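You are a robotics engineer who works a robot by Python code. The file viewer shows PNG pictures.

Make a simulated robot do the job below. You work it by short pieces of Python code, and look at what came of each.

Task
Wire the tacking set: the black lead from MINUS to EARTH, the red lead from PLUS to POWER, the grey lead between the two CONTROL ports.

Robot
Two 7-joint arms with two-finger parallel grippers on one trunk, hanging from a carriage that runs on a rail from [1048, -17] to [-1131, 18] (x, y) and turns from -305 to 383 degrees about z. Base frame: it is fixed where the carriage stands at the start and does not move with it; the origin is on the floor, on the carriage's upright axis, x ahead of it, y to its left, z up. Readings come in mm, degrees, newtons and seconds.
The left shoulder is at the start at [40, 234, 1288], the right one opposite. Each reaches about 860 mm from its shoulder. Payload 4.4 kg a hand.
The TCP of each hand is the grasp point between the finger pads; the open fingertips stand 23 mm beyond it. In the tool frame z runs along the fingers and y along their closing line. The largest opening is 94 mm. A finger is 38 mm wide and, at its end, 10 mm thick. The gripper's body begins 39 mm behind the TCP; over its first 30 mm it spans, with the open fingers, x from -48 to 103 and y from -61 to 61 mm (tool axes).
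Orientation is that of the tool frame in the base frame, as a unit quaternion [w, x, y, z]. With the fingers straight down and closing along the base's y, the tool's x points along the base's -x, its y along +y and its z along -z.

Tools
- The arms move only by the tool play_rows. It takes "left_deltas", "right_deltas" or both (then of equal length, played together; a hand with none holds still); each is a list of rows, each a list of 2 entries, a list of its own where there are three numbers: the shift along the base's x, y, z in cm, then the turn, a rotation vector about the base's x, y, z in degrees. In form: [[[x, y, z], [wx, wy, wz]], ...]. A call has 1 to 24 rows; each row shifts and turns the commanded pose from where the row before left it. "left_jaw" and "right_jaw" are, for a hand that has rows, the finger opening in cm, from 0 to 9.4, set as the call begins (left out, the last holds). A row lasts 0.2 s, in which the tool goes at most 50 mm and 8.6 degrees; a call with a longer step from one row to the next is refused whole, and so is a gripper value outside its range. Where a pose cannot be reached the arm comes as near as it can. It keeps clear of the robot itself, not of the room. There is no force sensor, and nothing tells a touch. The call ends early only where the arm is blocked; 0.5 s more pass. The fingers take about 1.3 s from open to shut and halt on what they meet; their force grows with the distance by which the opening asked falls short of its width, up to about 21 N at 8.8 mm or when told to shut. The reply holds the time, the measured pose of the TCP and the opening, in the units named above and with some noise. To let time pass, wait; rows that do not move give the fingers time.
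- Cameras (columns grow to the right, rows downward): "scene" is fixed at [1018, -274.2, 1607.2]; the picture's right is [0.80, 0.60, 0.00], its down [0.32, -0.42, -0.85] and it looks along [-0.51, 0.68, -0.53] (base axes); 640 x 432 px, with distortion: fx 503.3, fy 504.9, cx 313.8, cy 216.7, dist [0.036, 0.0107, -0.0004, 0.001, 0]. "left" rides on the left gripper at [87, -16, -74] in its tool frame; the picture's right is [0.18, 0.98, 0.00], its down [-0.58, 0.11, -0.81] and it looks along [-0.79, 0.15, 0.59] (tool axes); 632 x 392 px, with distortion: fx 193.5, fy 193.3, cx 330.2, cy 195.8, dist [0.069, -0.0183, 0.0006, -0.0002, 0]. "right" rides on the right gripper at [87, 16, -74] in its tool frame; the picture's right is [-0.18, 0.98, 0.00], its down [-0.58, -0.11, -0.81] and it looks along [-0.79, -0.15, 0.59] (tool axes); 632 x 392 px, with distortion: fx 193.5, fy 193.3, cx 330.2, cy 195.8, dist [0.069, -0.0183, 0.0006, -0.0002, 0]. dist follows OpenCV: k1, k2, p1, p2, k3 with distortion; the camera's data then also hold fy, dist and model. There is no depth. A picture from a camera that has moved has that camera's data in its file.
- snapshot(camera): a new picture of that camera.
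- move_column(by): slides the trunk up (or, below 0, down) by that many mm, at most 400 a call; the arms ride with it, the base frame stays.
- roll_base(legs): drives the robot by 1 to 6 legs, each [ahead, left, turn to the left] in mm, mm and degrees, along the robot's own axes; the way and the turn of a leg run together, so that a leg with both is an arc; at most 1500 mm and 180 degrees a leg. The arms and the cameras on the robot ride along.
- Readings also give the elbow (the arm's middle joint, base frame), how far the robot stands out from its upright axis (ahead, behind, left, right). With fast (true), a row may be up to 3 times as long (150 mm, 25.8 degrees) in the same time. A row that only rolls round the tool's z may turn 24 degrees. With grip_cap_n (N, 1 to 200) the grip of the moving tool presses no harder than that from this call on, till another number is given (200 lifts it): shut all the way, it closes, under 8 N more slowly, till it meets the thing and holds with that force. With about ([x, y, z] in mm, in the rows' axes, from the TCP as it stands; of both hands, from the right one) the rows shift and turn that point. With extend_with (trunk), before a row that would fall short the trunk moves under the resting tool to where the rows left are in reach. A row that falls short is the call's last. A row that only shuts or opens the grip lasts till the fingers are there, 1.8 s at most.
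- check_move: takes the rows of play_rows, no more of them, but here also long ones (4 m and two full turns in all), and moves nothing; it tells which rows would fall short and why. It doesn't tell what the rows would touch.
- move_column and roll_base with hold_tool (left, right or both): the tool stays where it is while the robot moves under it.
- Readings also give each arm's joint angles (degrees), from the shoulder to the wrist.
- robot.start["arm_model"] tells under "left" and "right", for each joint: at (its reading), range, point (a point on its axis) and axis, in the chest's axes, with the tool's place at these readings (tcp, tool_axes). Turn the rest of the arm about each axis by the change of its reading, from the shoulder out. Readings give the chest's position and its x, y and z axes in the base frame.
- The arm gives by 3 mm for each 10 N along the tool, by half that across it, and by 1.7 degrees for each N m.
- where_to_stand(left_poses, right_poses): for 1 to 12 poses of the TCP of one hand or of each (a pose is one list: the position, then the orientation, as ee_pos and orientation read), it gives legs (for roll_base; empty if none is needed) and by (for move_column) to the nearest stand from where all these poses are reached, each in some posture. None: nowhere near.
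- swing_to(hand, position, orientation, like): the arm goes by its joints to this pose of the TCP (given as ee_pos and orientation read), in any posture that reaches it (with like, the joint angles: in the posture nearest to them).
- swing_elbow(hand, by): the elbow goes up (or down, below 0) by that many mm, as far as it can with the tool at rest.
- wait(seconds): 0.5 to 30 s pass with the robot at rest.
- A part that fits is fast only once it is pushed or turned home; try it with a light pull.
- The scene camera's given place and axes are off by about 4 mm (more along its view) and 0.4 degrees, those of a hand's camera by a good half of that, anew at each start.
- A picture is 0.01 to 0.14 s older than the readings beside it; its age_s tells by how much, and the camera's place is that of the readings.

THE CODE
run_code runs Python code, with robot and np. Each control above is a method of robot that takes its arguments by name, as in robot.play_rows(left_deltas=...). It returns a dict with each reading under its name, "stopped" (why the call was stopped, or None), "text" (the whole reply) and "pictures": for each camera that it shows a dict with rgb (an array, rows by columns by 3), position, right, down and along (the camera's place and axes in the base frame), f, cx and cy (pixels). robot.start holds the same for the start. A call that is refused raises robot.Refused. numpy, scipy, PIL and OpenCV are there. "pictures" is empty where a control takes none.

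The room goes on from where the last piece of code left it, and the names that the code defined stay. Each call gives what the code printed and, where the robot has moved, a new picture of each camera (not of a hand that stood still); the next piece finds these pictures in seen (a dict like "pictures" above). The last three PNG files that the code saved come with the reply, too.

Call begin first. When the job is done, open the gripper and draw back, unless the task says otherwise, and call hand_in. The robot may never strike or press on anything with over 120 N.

Request:
begin()

```text
The code runs in /workdir/runs/start0.
time: 0.0
left_ee_pos: [344.1, 452.8, 1251.0]
left_orientation: [0.0, -0.001, 1.0, 0.0]
left_grip_width: 94.0
left_joint angles: [11.8, 101.3, 3.1, 122.4, 107.5, -96.5, 32.6]
left_elbow: [57.0, 600.1, 1367.8]
right_ee_pos: [515.4, 52.3, 1283.8]
right_orientation: [0.0, -0.001, 1.0, 0.0]
right_grip_width: 94.0
right_joint angles: [103.8, 7.0, -83.3, 80.2, -77.8, 100.3, -104.8]
right_elbow: [402.8, -250.1, 1382.8]
trunk travel left (down, up): [-425.0, 345.0]
robot x, y, heading: [-1.0, 4.8, 0.0]
stands out: [563.0, 94.0, 678.0, 316.0]
chest position: [0.7, 0.7, 1289.2]
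chest axes: [[1.0, 0.0, 0.0], [0.0, 1.0, 0.0], [0.0, 0.0, 1.0]]
at 0 s; pictures: scene, right, left
```

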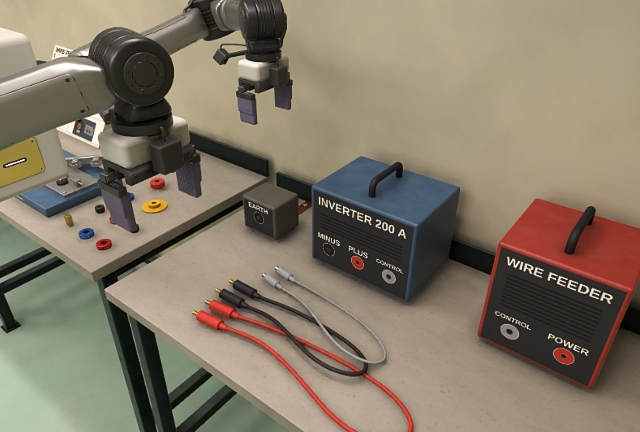

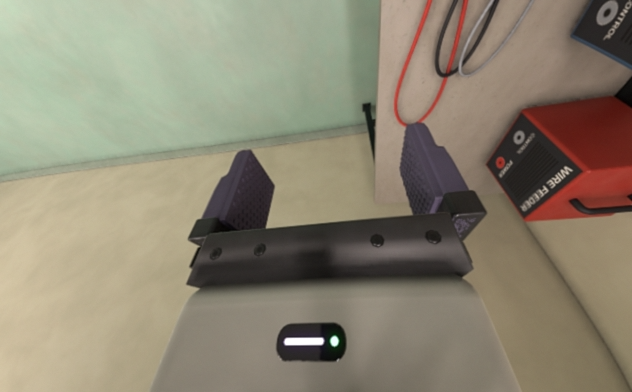

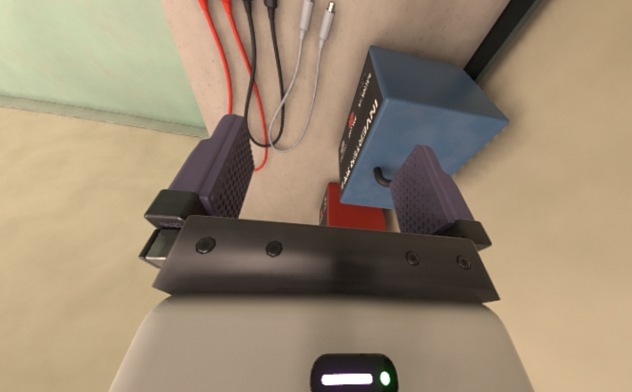

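```python
import os, json
from PIL import Image
print(os.getcwd())
st=robot.start
for k,v in st.items():
    if k!='pictures': print(k, v)
for c,p in st['pictures'].items():
    print(c,{k:(v if k!='rgb' else v.shape) for k,v in p.items()})
im=Image.fromarray(st['pictures']['scene']['rgb']); im.save('s0.png')
im.crop((170,140,640,432)).resize((1410,876),Image.LANCZOS).save('s0z.png')
```

```text
/workdir/runs/start0
stopped None
text time: 0.0
left_ee_pos: [344.1, 452.8, 1251.0]
left_orientation: [0.0, -0.001, 1.0, 0.0]
left_grip_width: 94.0
left_joint angles: [11.8, 101.3, 3.1, 122.4, 107.5, -96.5, 32.6]
left_elbow: [57.0, 600.1, 1367.8]
right_ee_pos: [515.4, 52.3, 1283.8]
right_orientation: [0.0, -0.001, 1.0, 0.0]
right_grip_width: 94.0
right_joint angles: [103.8, 7.0, -83.3, 80.2, -77.8, 100.3, -104.8]
right_elbow: [402.8, -250.1, 1382.8]
trunk travel left (down, up): [-425.0, 345.0]
robot x, y, heading: [-1.0, 4.8, 0.0]
stands out: [563.0, 94.0, 678.0, 316.0]
chest position: [0.7, 0.7, 1289.2]
chest axes: [[1.0, 0.0, 0.0], [0.0, 1.0, 0.0], [0.0, 0.0, 1.0]]
time 0.0
left_ee_pos [344.1, 452.8, 1251.0]
left_orientation [0.0, -0.001, 1.0, 0.0]
left_grip_width 94.0
left_joint angles [11.8, 101.3, 3.1, 122.4, 107.5, -96.5, 32.6]
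left_elbow [57.0, 600.1, 1367.8]
right_ee_pos [515.4, 52.3, 1283.8]
right_orientation [0.0, -0.001, 1.0, 0.0]
right_grip_width 94.0
right_joint angles [103.8, 7.0, -83.3, 80.2, -77.8, 100.3, -104.8]
right_elbow [402.8, -250.1, 1382.8]
trunk travel left (down, up) [-425.0, 345.0]
robot x, y, heading [-1.0, 4.8, 0.0]
stands out [563.0, 94.0, 678.0, 316.0]
chest position [0.7, 0.7, 1289.2]
chest axes [[1.0, 0.0, 0.0], [0.0, 1.0, 0.0], [0.0, 0.0, 1.0]]
arm_model {'left': {'at': [11.78, 101.29, 3.1, 122.4, 107.5, -96.49, 32.57], 'range': [[-66.0, 170.0], [-23.0, 147.0], [-147.0, 147.0], [2.0, 144.0], [-164.0, 164.0], [-115.0, 115.0], [-172.0, 172.0]], 'point': [[40.0, 161.4, 0.0], [40.0, 234.4, 0.0], [35.5, 344.5, 21.5], [55.3, 601.3, 79.8], [157.7, 571.3, 100.9], [343.0, 453.0, 126.0], [343.1, 453.0, 71.0]], 'axis': [[0.0, -1.0, 0.0], [0.9789, 0.0, 0.2041], [0.0399, -0.9807, -0.1916], [0.2528, 0.1954, -0.9476], [-0.8376, 0.5345, -0.1132], [-0.5379, -0.843, 0.0], [-0.0002, 0.0001, 1.0]], 'slides': [False, False, False, False, False, False, False], 'tcp': [343.1, 453.0, -36.0], 'tool_axes': [[-1.0, -0.0004, -0.0002], [-0.0004, 1.0, -0.0001], [0.0002, -0.0001, -1.0]]}, 'right': {'at': [103.75, 6.95, -83.28, 80.24, -77.77, 100.33, -104.79], 'range': [[-66.0, 170.0], [-23.0, 147.0], [-147.0, 147.0], [2.0, 144.0], [-164.0, 164.0], [-115.0, 115.0], [-172.0, 172.0]], 'point': [[40.0, -161.4, 0.0], [40.0, -234.3, 0.0], [148.3, -248.0, 26.5], [403.9, -248.9, 92.8], [459.3, -158.8, 118.1], [514.9, 51.7, 158.0], [514.9, 51.8, 103.0]], 'axis': [[0.0, -1.0, 0.0], [0.2377, 0.0, -0.9713], [0.9642, -0.1211, 0.236], [-0.2498, -0.1161, 0.9613], [0.2512, 0.951, 0.1801], [-0.9669, 0.2553, 0.0], [0.0002, 0.0007, -1.0]], 'slides': [False, False, False, False, False, False, False], 'tcp': [514.9, 51.9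, -4.0], 'tool_axes': [[-1.0, 0.0001, -0.0002], [0.0001, 1.0, 0.0007], [0.0002, 0.0007, -1.0]]}}
scene {'position': array([1018. , -274.2, 1607.2]), 'right': array([0.7975, 0.6034, 0.    ]), 'down': array([ 0.3195, -0.4223, -0.8483]), 'along': array([-0.5118,  0.6765, -0.5296]), 'f': 503.3, 'cx': 313.8, 'cy': 216.7, 'fy': 504.9, 'dist': array([ 0.036 ,  0.0107, -0.0004,  0.001 ,  0.    ]), 'model': 'radial', 'age_s': 0.088, 'rgb': (432, 640, 3)}
right {'position': array([ 429. ,   67.9, 1358. ]), 'right': array([ 1.836e-01,  9.830e-01, -7.000e-04]), 'down': array([ 0.5813, -0.1081,  0.8064]), 'along': array([ 0.7927, -0.1484, -0.5913]), 'f': 193.5, 'cx': 330.2, 'cy': 195.8, 'fy': 193.3, 'dist': array([ 0.069 , -0.0183,  0.0006, -0.0002,  0.    ]), 'model': 'radial', 'age_s': 0.098, 'rgb': (392, 632, 3)}
left {'position': array([ 255.2,  435.6, 1326.2]), 'right': array([-1.847e-01,  9.828e-01,  2.000e-04]), 'down': array([0.5807, 0.109 , 0.8068]), 'along': array([ 0.7929,  0.1492, -0.5909]), 'f': 193.5, 'cx': 330.2, 'cy': 195.8, 'fy': 193.3, 'dist': array([ 0.069 , -0.0183,  0.0006, -0.0002,  0.    ]), 'model': 'radial', 'age_s': 0.093, 'rgb': (392, 632, 3)}
at 0 s; pictures: s0.png, s0z.png
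```

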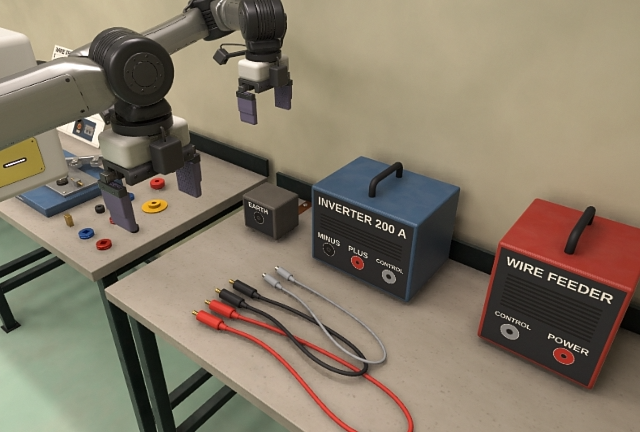

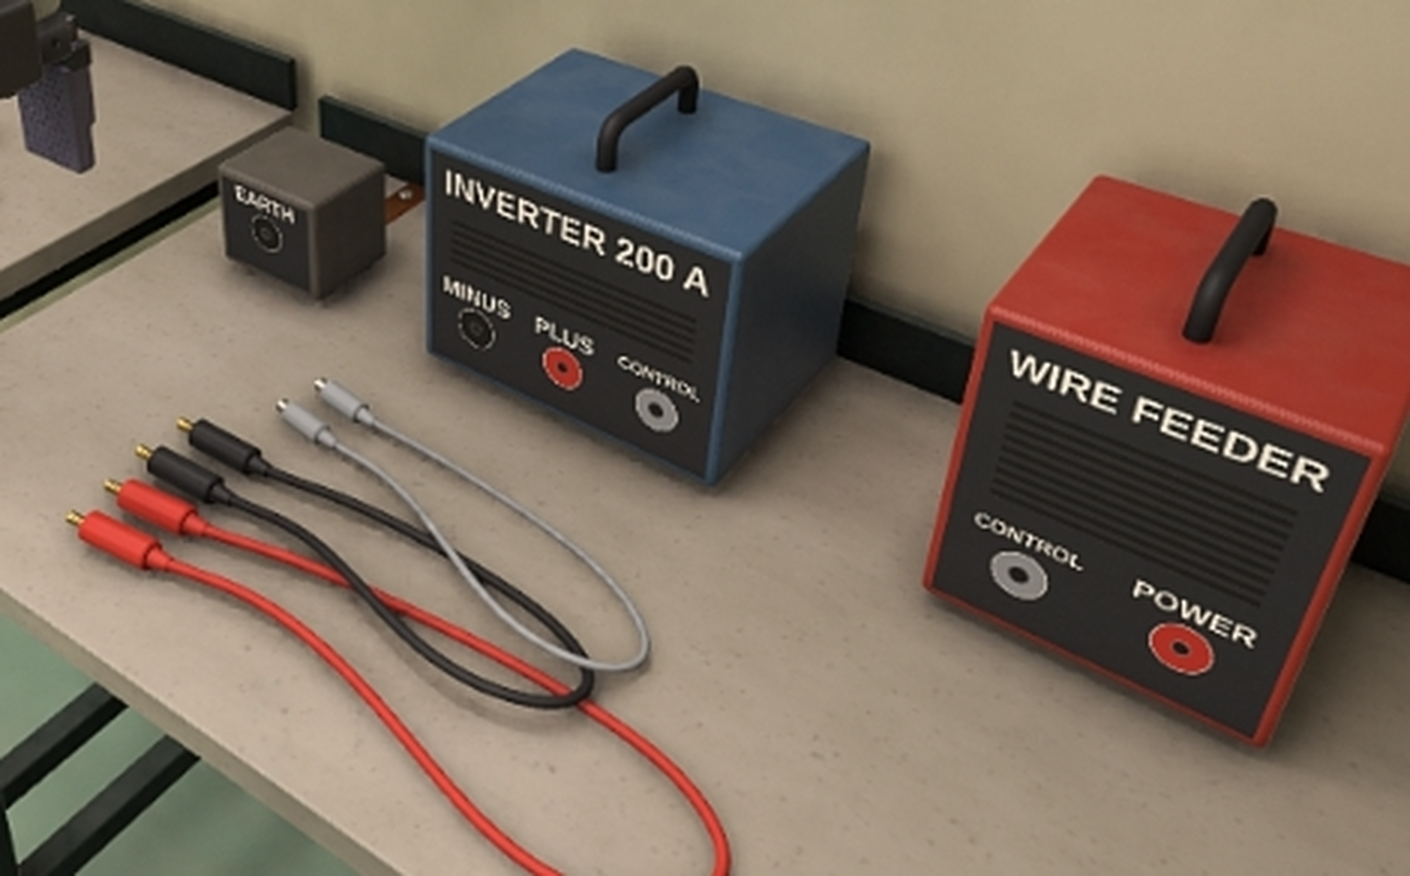

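```python
import cv2
from scipy.spatial.transform import Rotation as Rot
np.set_printoptions(precision=2,suppress=True,linewidth=150)
def Kof(p): return np.array([[p['f'],0,p['cx']],[0,p.get('fy',p['f']),p['cy']],[0,0,1.]])
def Rof(p): return np.array([p['right'],p['down'],p['along']]).T
def ray(p,uv):
    n=cv2.undistortPointsIter(np.array([[uv]],float),Kof(p),np.array(p['dist'],float),None,None,(3,50,1e-9))[0,0]
    d=Rof(p)@np.array([n[0],n[1],1.]); return np.array(p['position'],float),d/np.linalg.norm(d)
def proj(p,X):
    X=np.atleast_2d(np.array(X,float)); Xc=(X-p['position'])@Rof(p)
    return cv2.projectPoints(Xc,np.zeros(3),np.zeros(3),Kof(p),np.array(p['dist'],float))[0].reshape(-1,2)
def tri(obs):
    A=np.zeros((3,3));b=np.zeros(3)
    for p,uv in obs:
        o,d=ray(p,uv);M=np.eye(3)-np.outer(d,d);A+=M;b+=M@o
    X=np.linalg.solve(A,b)
    return X,[np.round(proj(p,X)[0]-uv,1).tolist() for p,uv in obs]
def onz(p,uv,z):
    o,d=ray(p,uv);return o+d*(z-o[2])/d[2]
def onplane(p,uv,P,n):
    o,d=ray(p,uv);return o+d*((np.array(P)-o)@n)/(d@n)
def zoom(p,box,s,name,grid=True,marks=None,gamma=1.0):
    x0,y0,x1,y1=box
    rgb=p['rgb'] if isinstance(p,dict) else p
    if gamma!=1: rgb=(255*(rgb/255.)**gamma).astype(np.uint8)
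    im=np.array(Image.fromarray(rgb).crop(box).resize((int((x1-x0)*s),int((y1-y0)*s)),Image.BICUBIC))
    if grid:
        stp=10 if s>=6 else (20 if s>=3 else 50)
        for x in range((x0//stp+1)*stp,x1,stp):
            X=int((x+.5-x0)*s);cv2.line(im,(X,0),(X,8),(255,255,0),1);cv2.putText(im,str(x),(X-12,20),0,.4,(255,255,0),1)
        for y in range((y0//stp+1)*stp,y1,stp):
            Y=int((y+.5-y0)*s);cv2.line(im,(0,Y),(8,Y),(255,255,0),1);cv2.putText(im,str(y),(10,Y+4),0,.4,(255,255,0),1)
    if marks is not None:
        for u,v in marks:
            cv2.drawMarker(im,(int((u+.5-x0)*s),int((v+.5-y0)*s)),(0,255,0),cv2.MARKER_CROSS,8,1)
    if name: Image.fromarray(im).save(name)
    return im
P0=st['pictures']
zoom(P0['left'],(180,0,420,200),5,'a.png')
zoom(P0['right'],(380,0,632,230),5,'b.png')
zoom(P0['scene'],(180,170,430,350),6,'c.png')
```

```text
at 0 s; pictures: a.png, b.png, c.png
```

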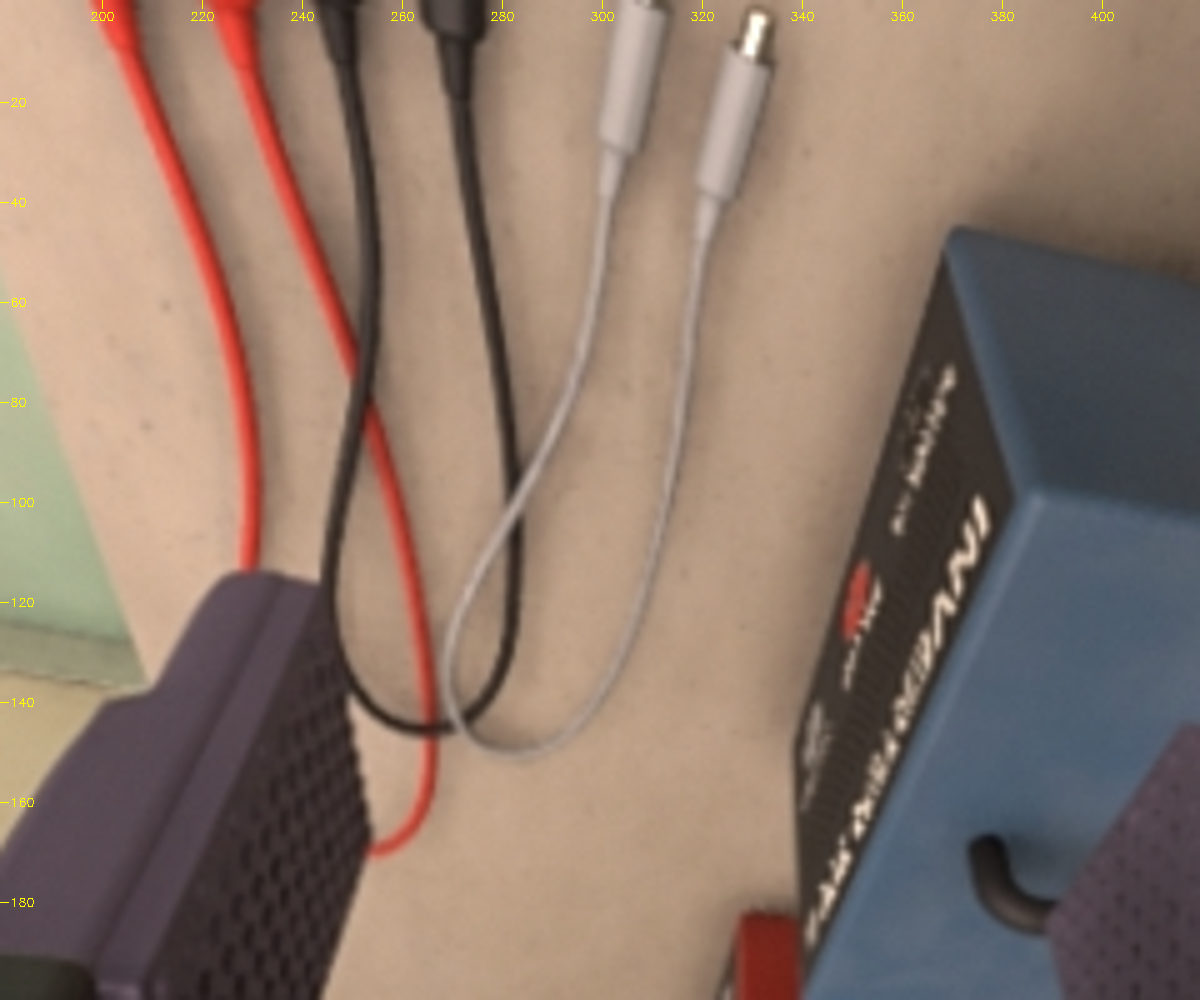

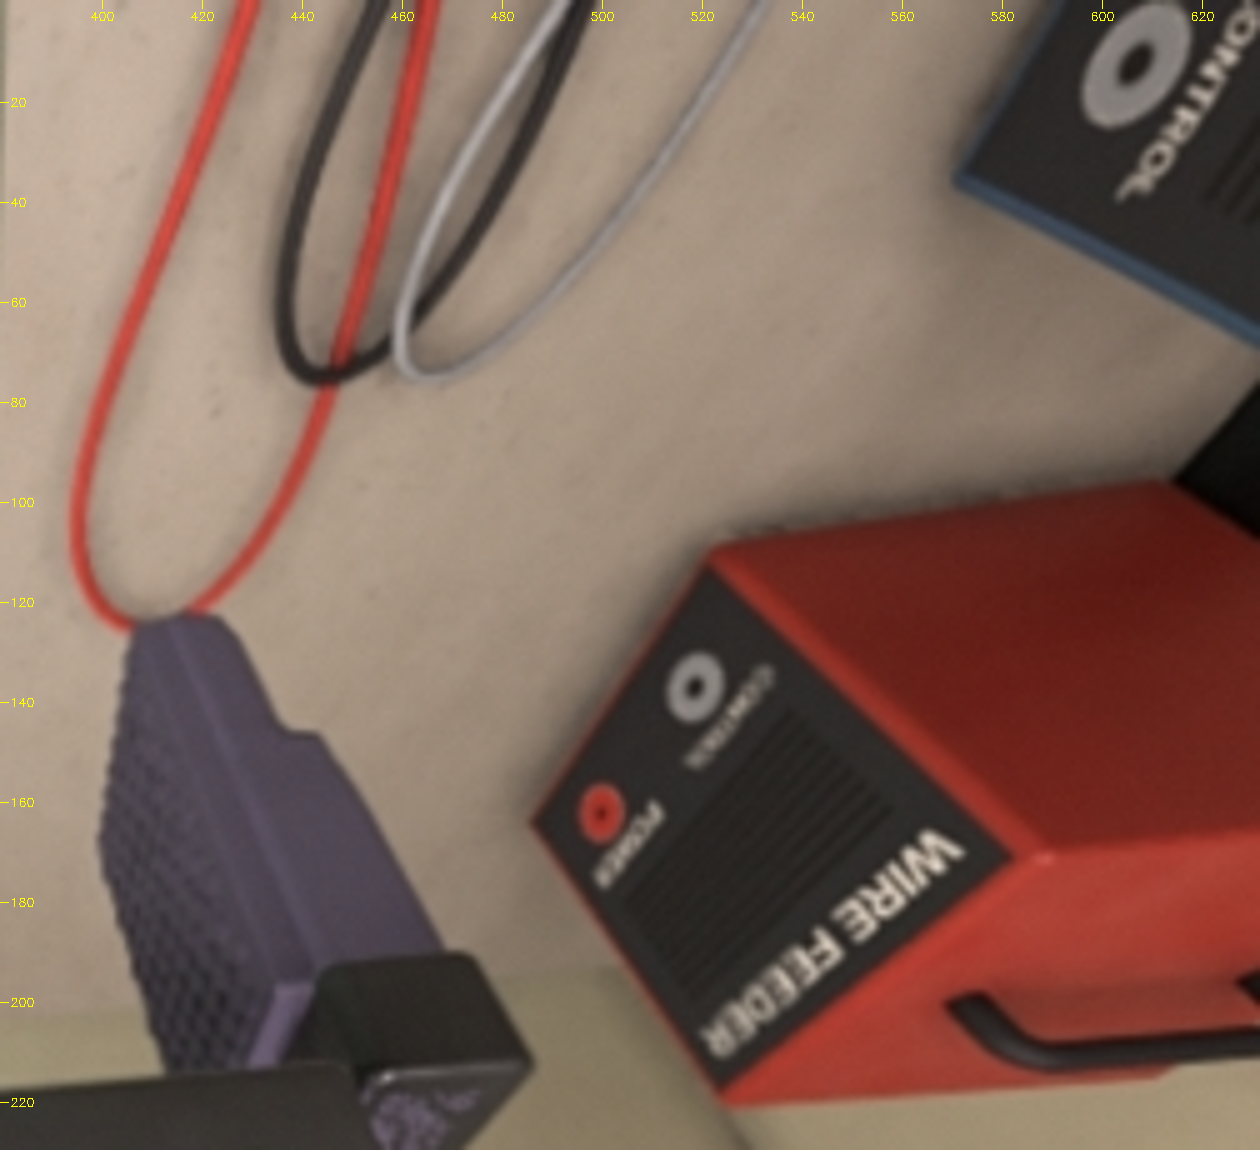

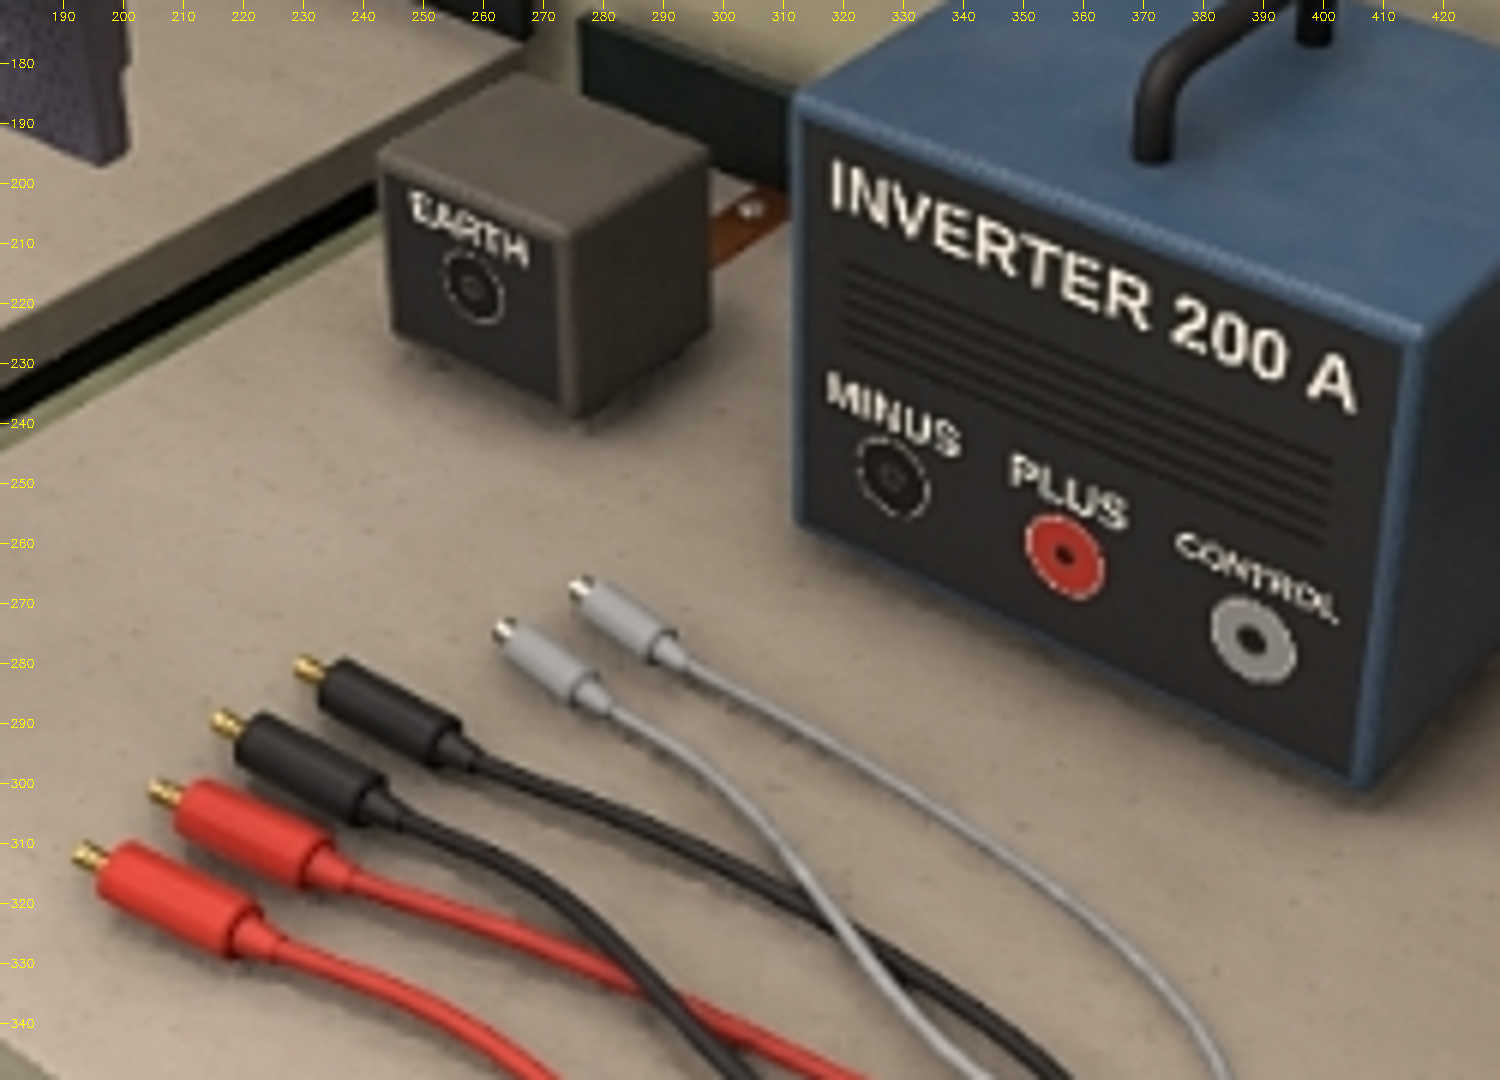

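```python
S,L,R_=P0['scene'],P0['left'],P0['right']
print('invCtl',tri([(S,(388,276)),(R_,(606.5,12.5))]))
print('fdCtl',tri([(S,(509.2,331.2)),(R_,(518.6,137))]))
print('fdPow',tri([(S,(563.3,355.6)),(R_,(499.8,162))]))
print('plus',tri([(S,(356.8,261.8)),(L,(351,119.5))]))
print('greytip',tri([(S,(275.5,267)),(L,(331.5,2))]))
print('greyback',tri([(S,(290,277.5)),(L,(322.5,38))]))
print('grey2back',tri([(S,(277,284.5)),(L,(303,29))]))
print('invcorner',tri([(S,(406.5,301)),(R_,(570.5,35.5))]))
print('invcornerL',tri([(S,(312.5,257)),(L,(371,46))]))
print('invtopL',tri([(S,(313,186.5)),(L,(385,98))]))
print('fdtopL',tri([(S,(501,243.5)),(R_,(588,171))]))
print('cross',tri([(S,(364,373)),(R_,(447,74)),(L,(265.5,145.5))]))
```

```text
invCtl (array([614.13, 529.68, 892.16]), [[-1.4, 2.5], [4.3, 1.0]])
fdCtl (array([885.53, 529.01, 888.04]), [[-1.4, 2.7], [2.5, 0.9]])
fdPow (array([984.48, 528.05, 887.24]), [[-1.6, 3.0], [2.2, 0.9]])
plus (array([523.32, 541.51, 887.14]), [[-1.5, 1.0], [1.0, 1.5]])
greytip (array([341.44, 456.69, 841.05]), [[-1.5, 0.4], [1.3, 2.5]])
greyback (array([393.91, 448.85, 838.2 ]), [[-1.6, 0.5], [1.3, 2.2]])
grey2back (array([387.02, 409.6 , 839.5 ]), [[-1.5, 0.4], [1.3, 2.0]])
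invcorner (array([664.33, 531.83, 844.51]), [[-1.5, 2.4], [3.6, 0.8]])
invcornerL (array([388.03, 547.79, 838.05]), [[-1.2, 0.6], [0.9, 1.7]])
invtopL (array([ 389.38,  546.22, 1041.3 ]), [[-1.9, 1.3], [2.0, 3.2]])
fdtopL (array([ 832.54,  536.08, 1070.03]), [[-1.0, 2.9], [3.5, 1.4]])
cross (array([692.6 , 309.81, 834.96]), [[-1.8, 2.7], [2.7, -0.9], [-0.0, 1.0]])
at 0 s; pictures: none, as the robot has not moved
```

```python
for n,uv in dict(corner=(104,291),edge=(290,425),backL=(262,210),otherbench=(92,272),earthBR=(275.5,241),earthBL=(245,229)).items(): print(n,onz(S,uv,828))
for n,uv in dict(r1tip=(192,311.5),r1back=(220,324),r2tip=(205,301),r2back=(232,313.5),b1tip=(215,289),b1back=(241,303),b2tip=(229,280),b2back=(254,294),g1tip=(262,274),g1back=(277,284),g2tip=(275,267),g2back=(290,277)).items(): print(n,onz(S,uv,839))
for n,uv in dict(earth=(258.3,217),minus=(328,249),plus=(356.8,261.8),ctl=(388,276),fctl=(509.2,331.2),pow=(563.3,355.6)).items(): print(n,onz(S,uv,888))
import inspect
print([m for m in dir(robot) if not m.startswith('_')])
```

```text
corner [ 69.75 160.49 828.  ]
edge [646.5  147.42 828.  ]
backL [118.9  657.81 828.  ]
otherbench [-17.15 184.7  828.  ]
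earthBR [256.99 559.41 828.  ]
earthBL [149.96 552.42 828.  ]
r1tip [298.86 229.87 839.  ]
r1back [376.58 239.81 839.  ]
r2tip [295.95 270.71 839.  ]
r2back [374.01 278.39 839.  ]
b1tip [283.36 313.35 839.  ]
b1back [365.89 314.95 839.  ]
b2tip [285.82 356.5  839.  ]
b2back [368.33 355.24 839.  ]
g1tip [333.54 421.19 839.  ]
g1back [387.38 414.52 839.  ]
g2tip [340.67 461.28 839.  ]
g2back [395.33 453.42 839.  ]
earth [204.6 553.  888. ]
minus [440.44 546.8  888.  ]
plus [524.7  545.97 888.  ]
ctl [609.92 544.09 888.  ]
fctl [885.28 538.07 888.  ]
pow [984.88 536.58 888.  ]
['Refused', 'start']
at 0 s; pictures: none, as the robot has not moved
```

```python
print('sign',onplane(S,(60,47),[0,600,0],np.array([0,1,0.])),onz(S,(90,146),828))
print('wall base',onz(S,(470,268),828),onz(S,(266,176),828))
r=robot.move_column(by=60)
r=robot.roll_base(legs=[[0,0,90]])
print(r['text'])
```

```text
sign [-701.05  600.   1186.4 ] [-700.92  612.75  828.  ]
wall base [722.82 764.16 828.  ] [-17.99 829.31 828.  ]
time: 5.4
left_ee_pos: [-461.6, 330.9, 1312.5]
left_orientation: [-0.002, 0.717, -0.697, -0.001]
left_grip_width: 94.0
left_joint angles: [11.9, 101.2, 3.0, 122.4, 107.5, -96.5, 32.6]
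left_elbow: [-602.7, 39.1, 1429.0]
right_ee_pos: [-66.6, 514.9, 1343.5]
right_orientation: [0.0, 0.717, -0.697, 0.001]
right_grip_width: 94.0
right_joint angles: [103.6, 6.9, -83.1, 80.3, -77.9, 100.5, -104.8]
right_elbow: [237.4, 412.5, 1437.7]
trunk travel left (down, up): [-485.0, 285.0]
robot x, y, heading: [1.1, -1.0, 91.1]
stands out: [563.0, 94.0, 679.0, 316.0]
chest position: [-1.4, -0.6, 1347.8]
chest axes: [[-0.0273, 0.9996, -0.0001], [-0.9996, -0.0273, 0.0002], [0.0002, 0.0001, 1.0]]
at 5 s; pictures: scene, right, left
```

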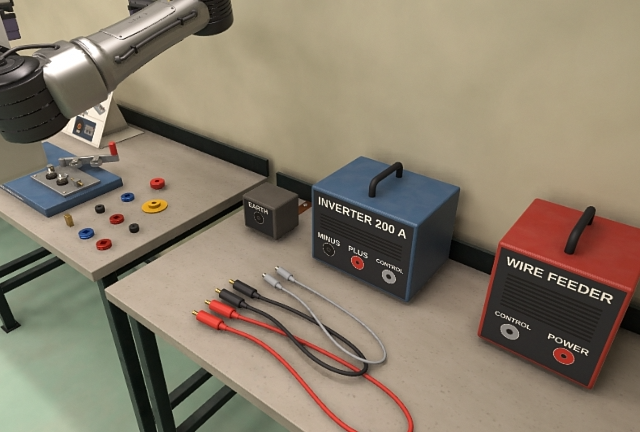

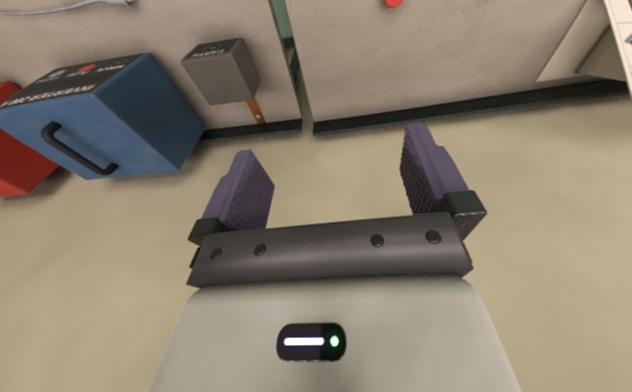

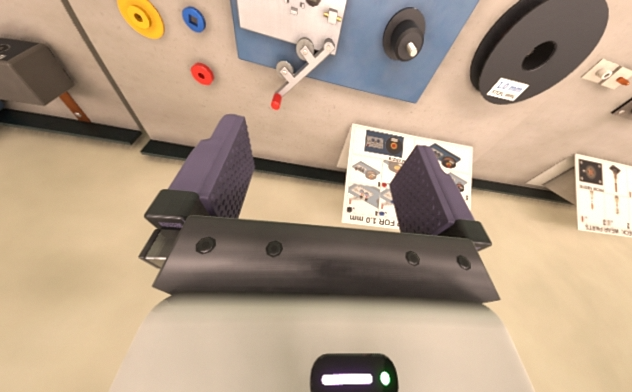

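```python
r=robot.roll_base(legs=[[-15,-400,0]])
print(r['text'])
```

```text
time: 8.2
left_ee_pos: [-55.0, 326.9, 1312.9]
left_orientation: [-0.001, 0.715, -0.7, 0.0]
left_grip_width: 94.0
left_joint angles: [11.8, 101.3, 3.0, 122.4, 107.5, -96.5, 32.6]
left_elbow: [-194.2, 32.1, 1428.5]
right_ee_pos: [341.6, 506.8, 1344.3]
right_orientation: [0.0, 0.715, -0.699, 0.0]
right_grip_width: 94.0
right_joint angles: [103.6, 7.0, -83.1, 80.3, -77.9, 100.5, -104.8]
right_elbow: [648.2, 400.2, 1441.9]
trunk travel left (down, up): [-485.0, 285.0]
robot x, y, heading: [403.1, -4.4, 91.4]
stands out: [563.0, 94.0, 678.0, 317.0]
chest position: [406.1, -5.7, 1348.3]
chest axes: [[-0.0226, 0.9997, -0.0001], [-0.9997, -0.0226, -0.0003], [-0.0003, 0.0001, 1.0]]
at 8 s; pictures: scene, right, left
```

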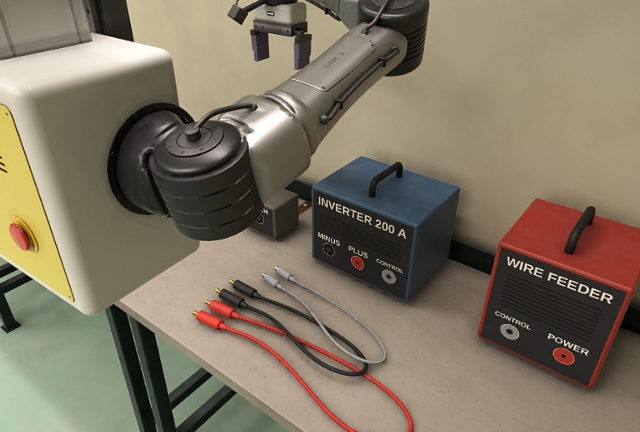

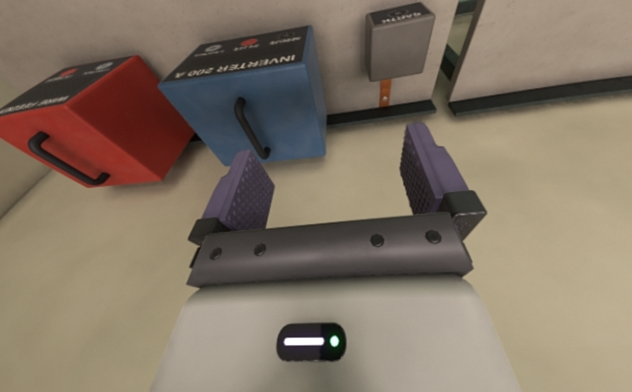

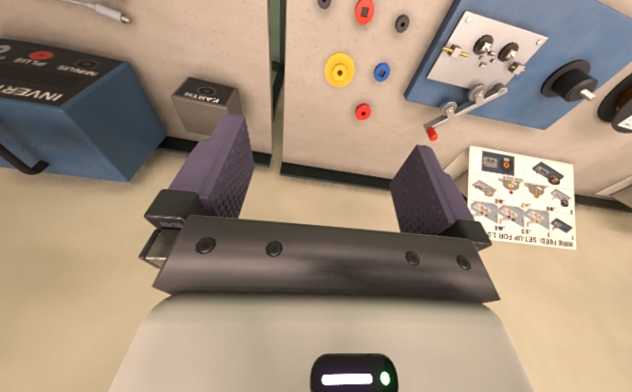

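```python
from scipy.spatial.transform import Slerp
def q2R(q): return Rot.from_quat([q[1],q[2],q[3],q[0]]).as_matrix()
def R2q(R): x,y,z,w=Rot.from_matrix(R).as_quat(); return [w,x,y,z]
def ori(yaw,tilt,roll=0):
    a,t=np.radians([yaw,tilt]);f=np.array([np.cos(a),np.sin(a),0]);Z=np.array([0,0,1.])
    z=np.sin(t)*f-np.cos(t)*Z;x=-(np.cos(t)*f+np.sin(t)*Z);y=np.cross(z,x)
    return Rot.from_rotvec(f*np.radians(roll)).as_matrix()@np.array([x,y,z]).T
last=r
def meas(h,r=None):
    r=r or last; return np.array(r[h+'_ee_pos'],float),q2R(r[h+'_orientation'])
cmd={h:meas(h) for h in('left','right')}
def mkrows(p0,R0,p1,R1,v=30,w=7,n=None):
    dp=np.array(p1,float)-p0; rv=np.degrees(Rot.from_matrix(R1@R0.T).as_rotvec())
    n=n or max(1,int(np.ceil(max(np.linalg.norm(dp)/v,np.linalg.norm(rv)/w))))
    return [[(dp/n/10).tolist(),(rv/n).tolist()] for _ in range(n)]
def show(h):
    p,R=meas(h);e=np.degrees(Rot.from_matrix(R@cmd[h][1].T).as_rotvec())
    print(h,'p',p,'err',p-cmd[h][0],'rot',e,'grip',last[h+'_grip_width'],'J',last[h+'_joint angles'],'elb',last[h+'_elbow'],'stop',last['stopped'])
def play(h,rows,**kw):
    global last
    for i in range(0,len(rows),24):
        ch=rows[i:i+24]
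        last=robot.play_rows(**{h+'_deltas':ch},**kw)
        p,R=cmd[h]
        for d,w in ch:
            p=p+np.array(d)*10;R=Rot.from_rotvec(np.radians(w)).as_matrix()@R
        cmd[h]=(p,R)
        if last['stopped'] or np.linalg.norm(meas(h)[0]-p)>8:
            print('!!',last['text']); cmd[h]=meas(h); raise RuntimeError('stopped/short')
    return last
def go(h,p=None,R=None,v=30,w=7,jaw=None,quiet=False,**kw):
    p0,R0=cmd[h]; p=p0 if p is None else np.array(p,float); R=R0 if R is None else R
    if jaw is not None: kw[h+'_jaw']=jaw/10
    play(h,mkrows(p0,R0,p,R,v,w),**kw)
    if not quiet: show(h)
def chk(h,*wps):
    p0,R0=cmd[h];rows=[]
    for p,R in wps:
        rows+=mkrows(p0,R0,p,R,n=max(1,min(6,24//len(wps))));p0,R0=np.array(p,float),R
    t=robot.check_move(**{h+'_deltas':rows})['text'];print(t)
views=[]
def snap(c,tag=''):
    global last
    rr=robot.snapshot(camera=c);p=dict(rr['pictures'][c]);p['cam']=c;p['tag']=tag
    for h in('left','right'):
        if h+'_ee_pos' in rr: p[h+'_pose']=meas(h,rr)
        p[h+'_cmd']=cmd[h]
    p['id']=len(views);views.append(p);return p
p=snap('right');print(p.keys())
print(robot.snapshot(camera='right')['text'])
chk('right',([520,330,1300],ori(90,0)),([520,330,1080],ori(90,10)))
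chk('left',([200,330,1300],ori(90,0)),([250,330,1080],ori(60,10)))
```

```text
dict_keys(['position', 'right', 'down', 'along', 'f', 'cx', 'cy', 'fy', 'dist', 'model', 'age_s', 'rgb', 'cam', 'tag', 'left_cmd', 'right_cmd', 'id'])
taken
every row is in reach
left hand would fall short: row 12 (row 12: joint 1, 2 at its end (1 is at the shoulder); short by 18.0 mm and 2.0 degrees; another posture of the arm reaches the last pose; with extend_with the robot looks for a place from which the rows are in reach)
at 8 s; pictures: scene
```

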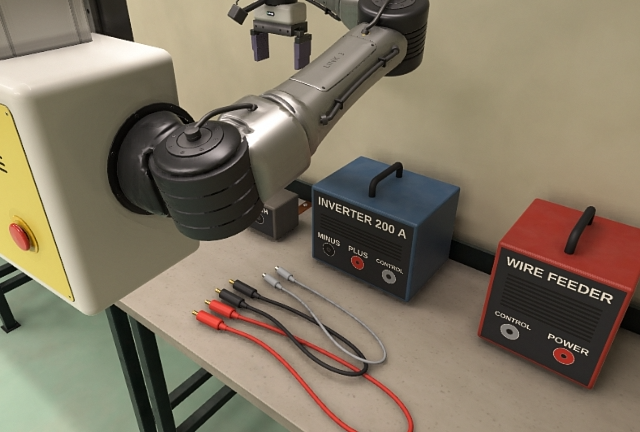

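```python
go('right',[480,330,1300],ori(90,0))
go('right',[450,330,1060],ori(90,0))
p=snap('right')
zoom(p,(0,0,632,260),2.4,'a.png')
```

```text
right p [ 480.6  330.1 1300.7] err [0.6 0.1 0.7] rot [0.   0.32 0.32] grip 94.0 J [101.5, 31.8, -79.7, 130.9, -71.8, 95.5, -78.2] elb [803.4, 371.2, 1420.9] stop None
right p [ 450.2  329.4 1058.2] err [ 0.2 -0.6 -1.8] rot [-0.16  0.16  0.32] grip 94.0 J [78.7, 26.2, -101.7, 127.5, -108.3, 83.0, -75.6] elb [769.6, 383.6, 1269.8] stop None
at 13 s; pictures: scene, right, a.png
```

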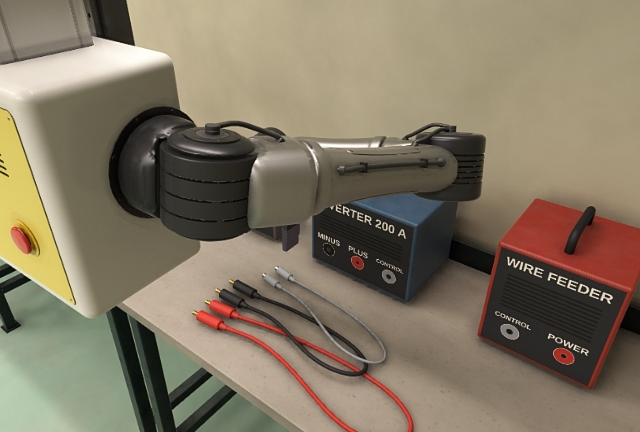

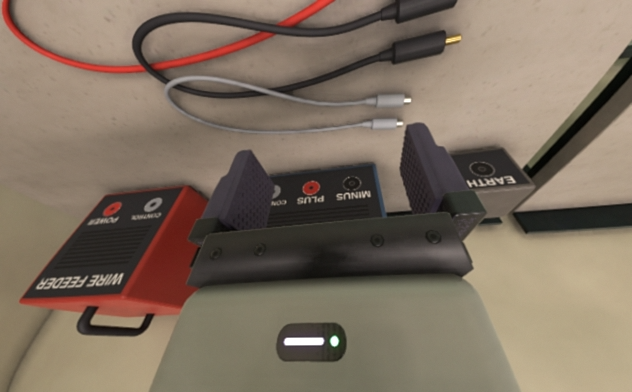

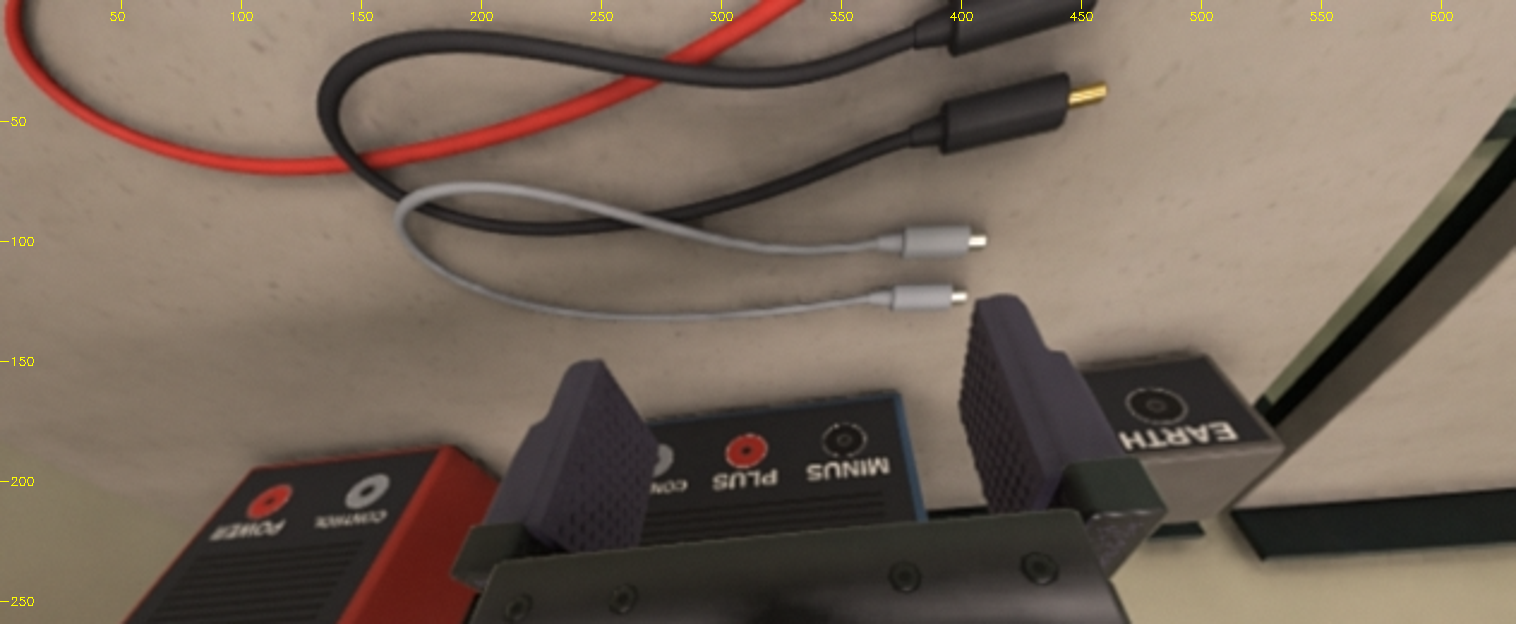

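```python
def look(h,p,R,tag=''):
    go(h,p,R); return snap(h,tag)
v1=look('right',[450,380,980],ori(90,10))
v2=look('right',[440,440,930],ori(90,20))
zoom(v2,(150,40,500,240),4,'a.png')
```

```text
right p [449.9 379.1 980.7] err [-0.1 -0.9  0.7] rot [-0.02  0.07  0.09] grip 94.0 J [73.1, 24.9, -108.0, 117.6, -126.1, 77.8, -77.9] elb [760.3, 374.4, 1233.2] stop None
right p [441.1 441.1 928.7] err [ 1.1  1.1 -1.3] rot [0.12 0.08 0.01] grip 94.0 J [69.9, 21.6, -110.8, 105.0, -138.2, 71.8, -79.6] elb [739.8, 374.4, 1211.0] stop None
at 15 s; pictures: scene, right, a.png
```

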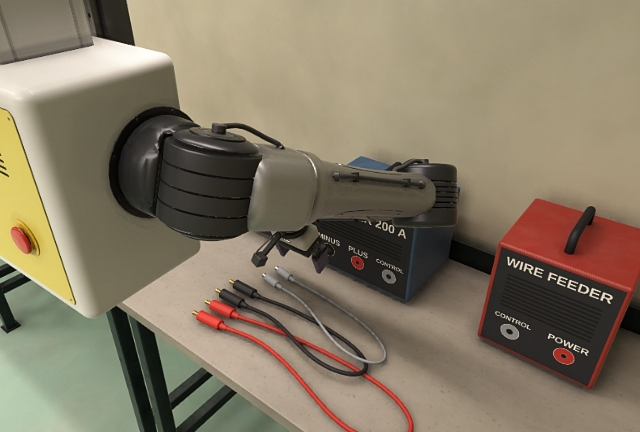

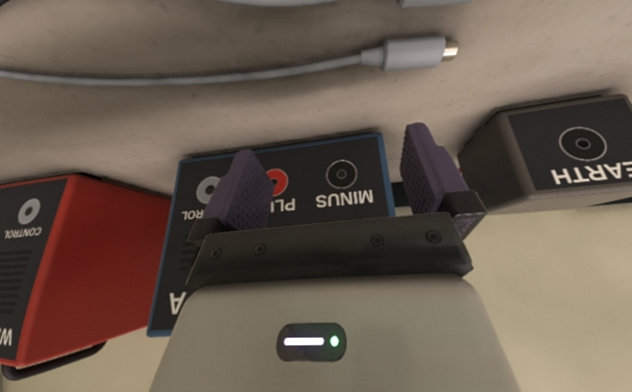

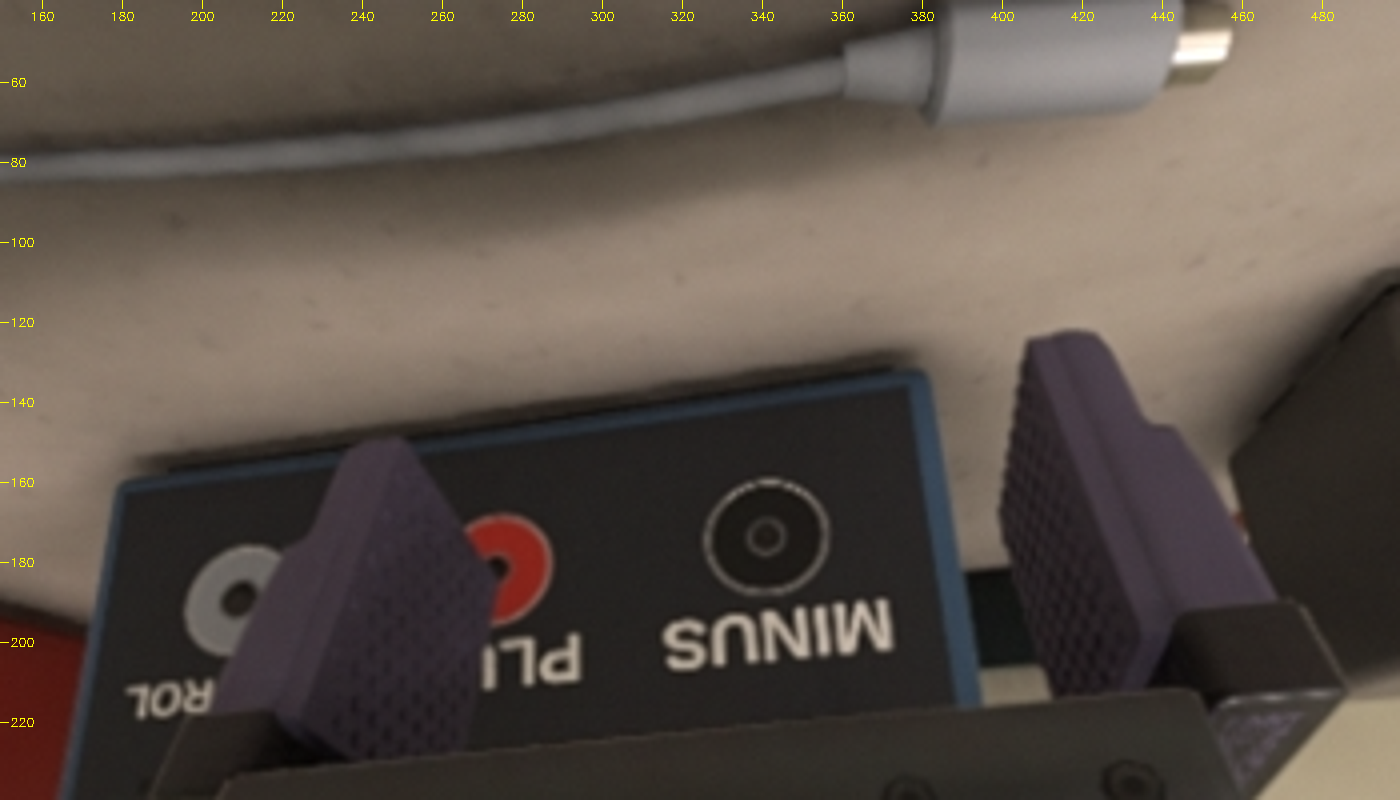

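```python
vs=[look('right',*a) for a in [
 ([520,440,930],ori(90,25)),
 ([600,430,940],ori(105,20)),
 ([560,380,990],ori(125,10)),
 ([400,400,960],ori(65,15)),
 ([300,420,940],ori(75,25)),
 ([210,450,935],ori(90,20)),
 ([300,400,980],ori(120,5)),
 ([340,330,950],ori(180,0)),
]]
def sheet(vs,name,cols=2,box=(0,0,632,250),s=1.2):
    ims=[zoom(v,box,s,None,grid=False) for v in vs]
    for im,v in zip(ims,vs): cv2.putText(im,str(v['id']),(5,20),0,.7,(255,255,0),2)
    while len(ims)%cols: ims.append(ims[0]*0)
    Image.fromarray(np.vstack([np.hstack(ims[i:i+cols]) for i in range(0,len(ims),cols)])).save(name)
sheet(vs,'a.png')
```

```text
right p [521.  439.4 932.2] err [ 1.  -0.6  2.2] rot [0. 0. 0.] grip 94.0 J [70.5, 33.3, -113.9, 112.7, -147.7, 69.2, -78.9] elb [816.0, 349.4, 1223.5] stop None
right p [601.4 428.8 939.2] err [ 1.4 -1.2 -0.8] rot [0.19 0.15 0.21] grip 94.0 J [78.2, 46.1, -121.9, 117.2, -142.3, 54.0, -99.5] elb [885.1, 313.7, 1271.9] stop None
right p [562.  379.2 989.7] err [ 2.  -0.8 -0.3] rot [-0.25  0.08  0.04] grip 94.0 J [87.8, 41.3, -125.3, 125.7, -124.6, 57.0, -117.7] elb [860.9, 341.2, 1313.2] stop None
right p [401.6 399.1 957.7] err [ 1.6 -0.9 -2.3] rot [-0.13  0.23 -0.26] grip 94.0 J [71.1, 14.3, -107.9, 106.8, -127.1, 83.7, -52.5] elb [694.8, 386.6, 1210.9] stop None
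right p [301.2 420.8 939.9] err [ 1.2  0.8 -0.1] rot [-0.16 -0.15 -0.01] grip 94.0 J [70.3, -2.4, -111.6, 90.1, -133.3, 82.7, -58.6] elb [586.2, 382.9, 1204.6] stop None
right p [212.  450.5 934.9] err [ 2.   0.5 -0.1] rot [-0.05  0.09 -0.07] grip 94.0 J [69.5, -13.6, -109.9, 69.4, -125.6, 71.1, -82.5] elb [515.8, 364.4, 1205.7] stop None
right p [303.4 399.6 980.8] err [ 3.4 -0.4  0.8] rot [0.35 0.09 0.04] grip 94.0 J [77.3, 2.6, -109.2, 95.3, -110.4, 70.3, -109.8] elb [617.2, 404.2, 1248.1] stop None
right p [341.1 329.9 950.8] err [ 1.1 -0.1  0.8] rot [-0.23  0.11  0.  ] grip 94.0 J [80.1, 2.8, -119.6, 105.3, -109.1, 64.2, -159.3] elb [623.1, 406.5, 1260.9] stop None
at 27 s; pictures: scene, right, a.png
```

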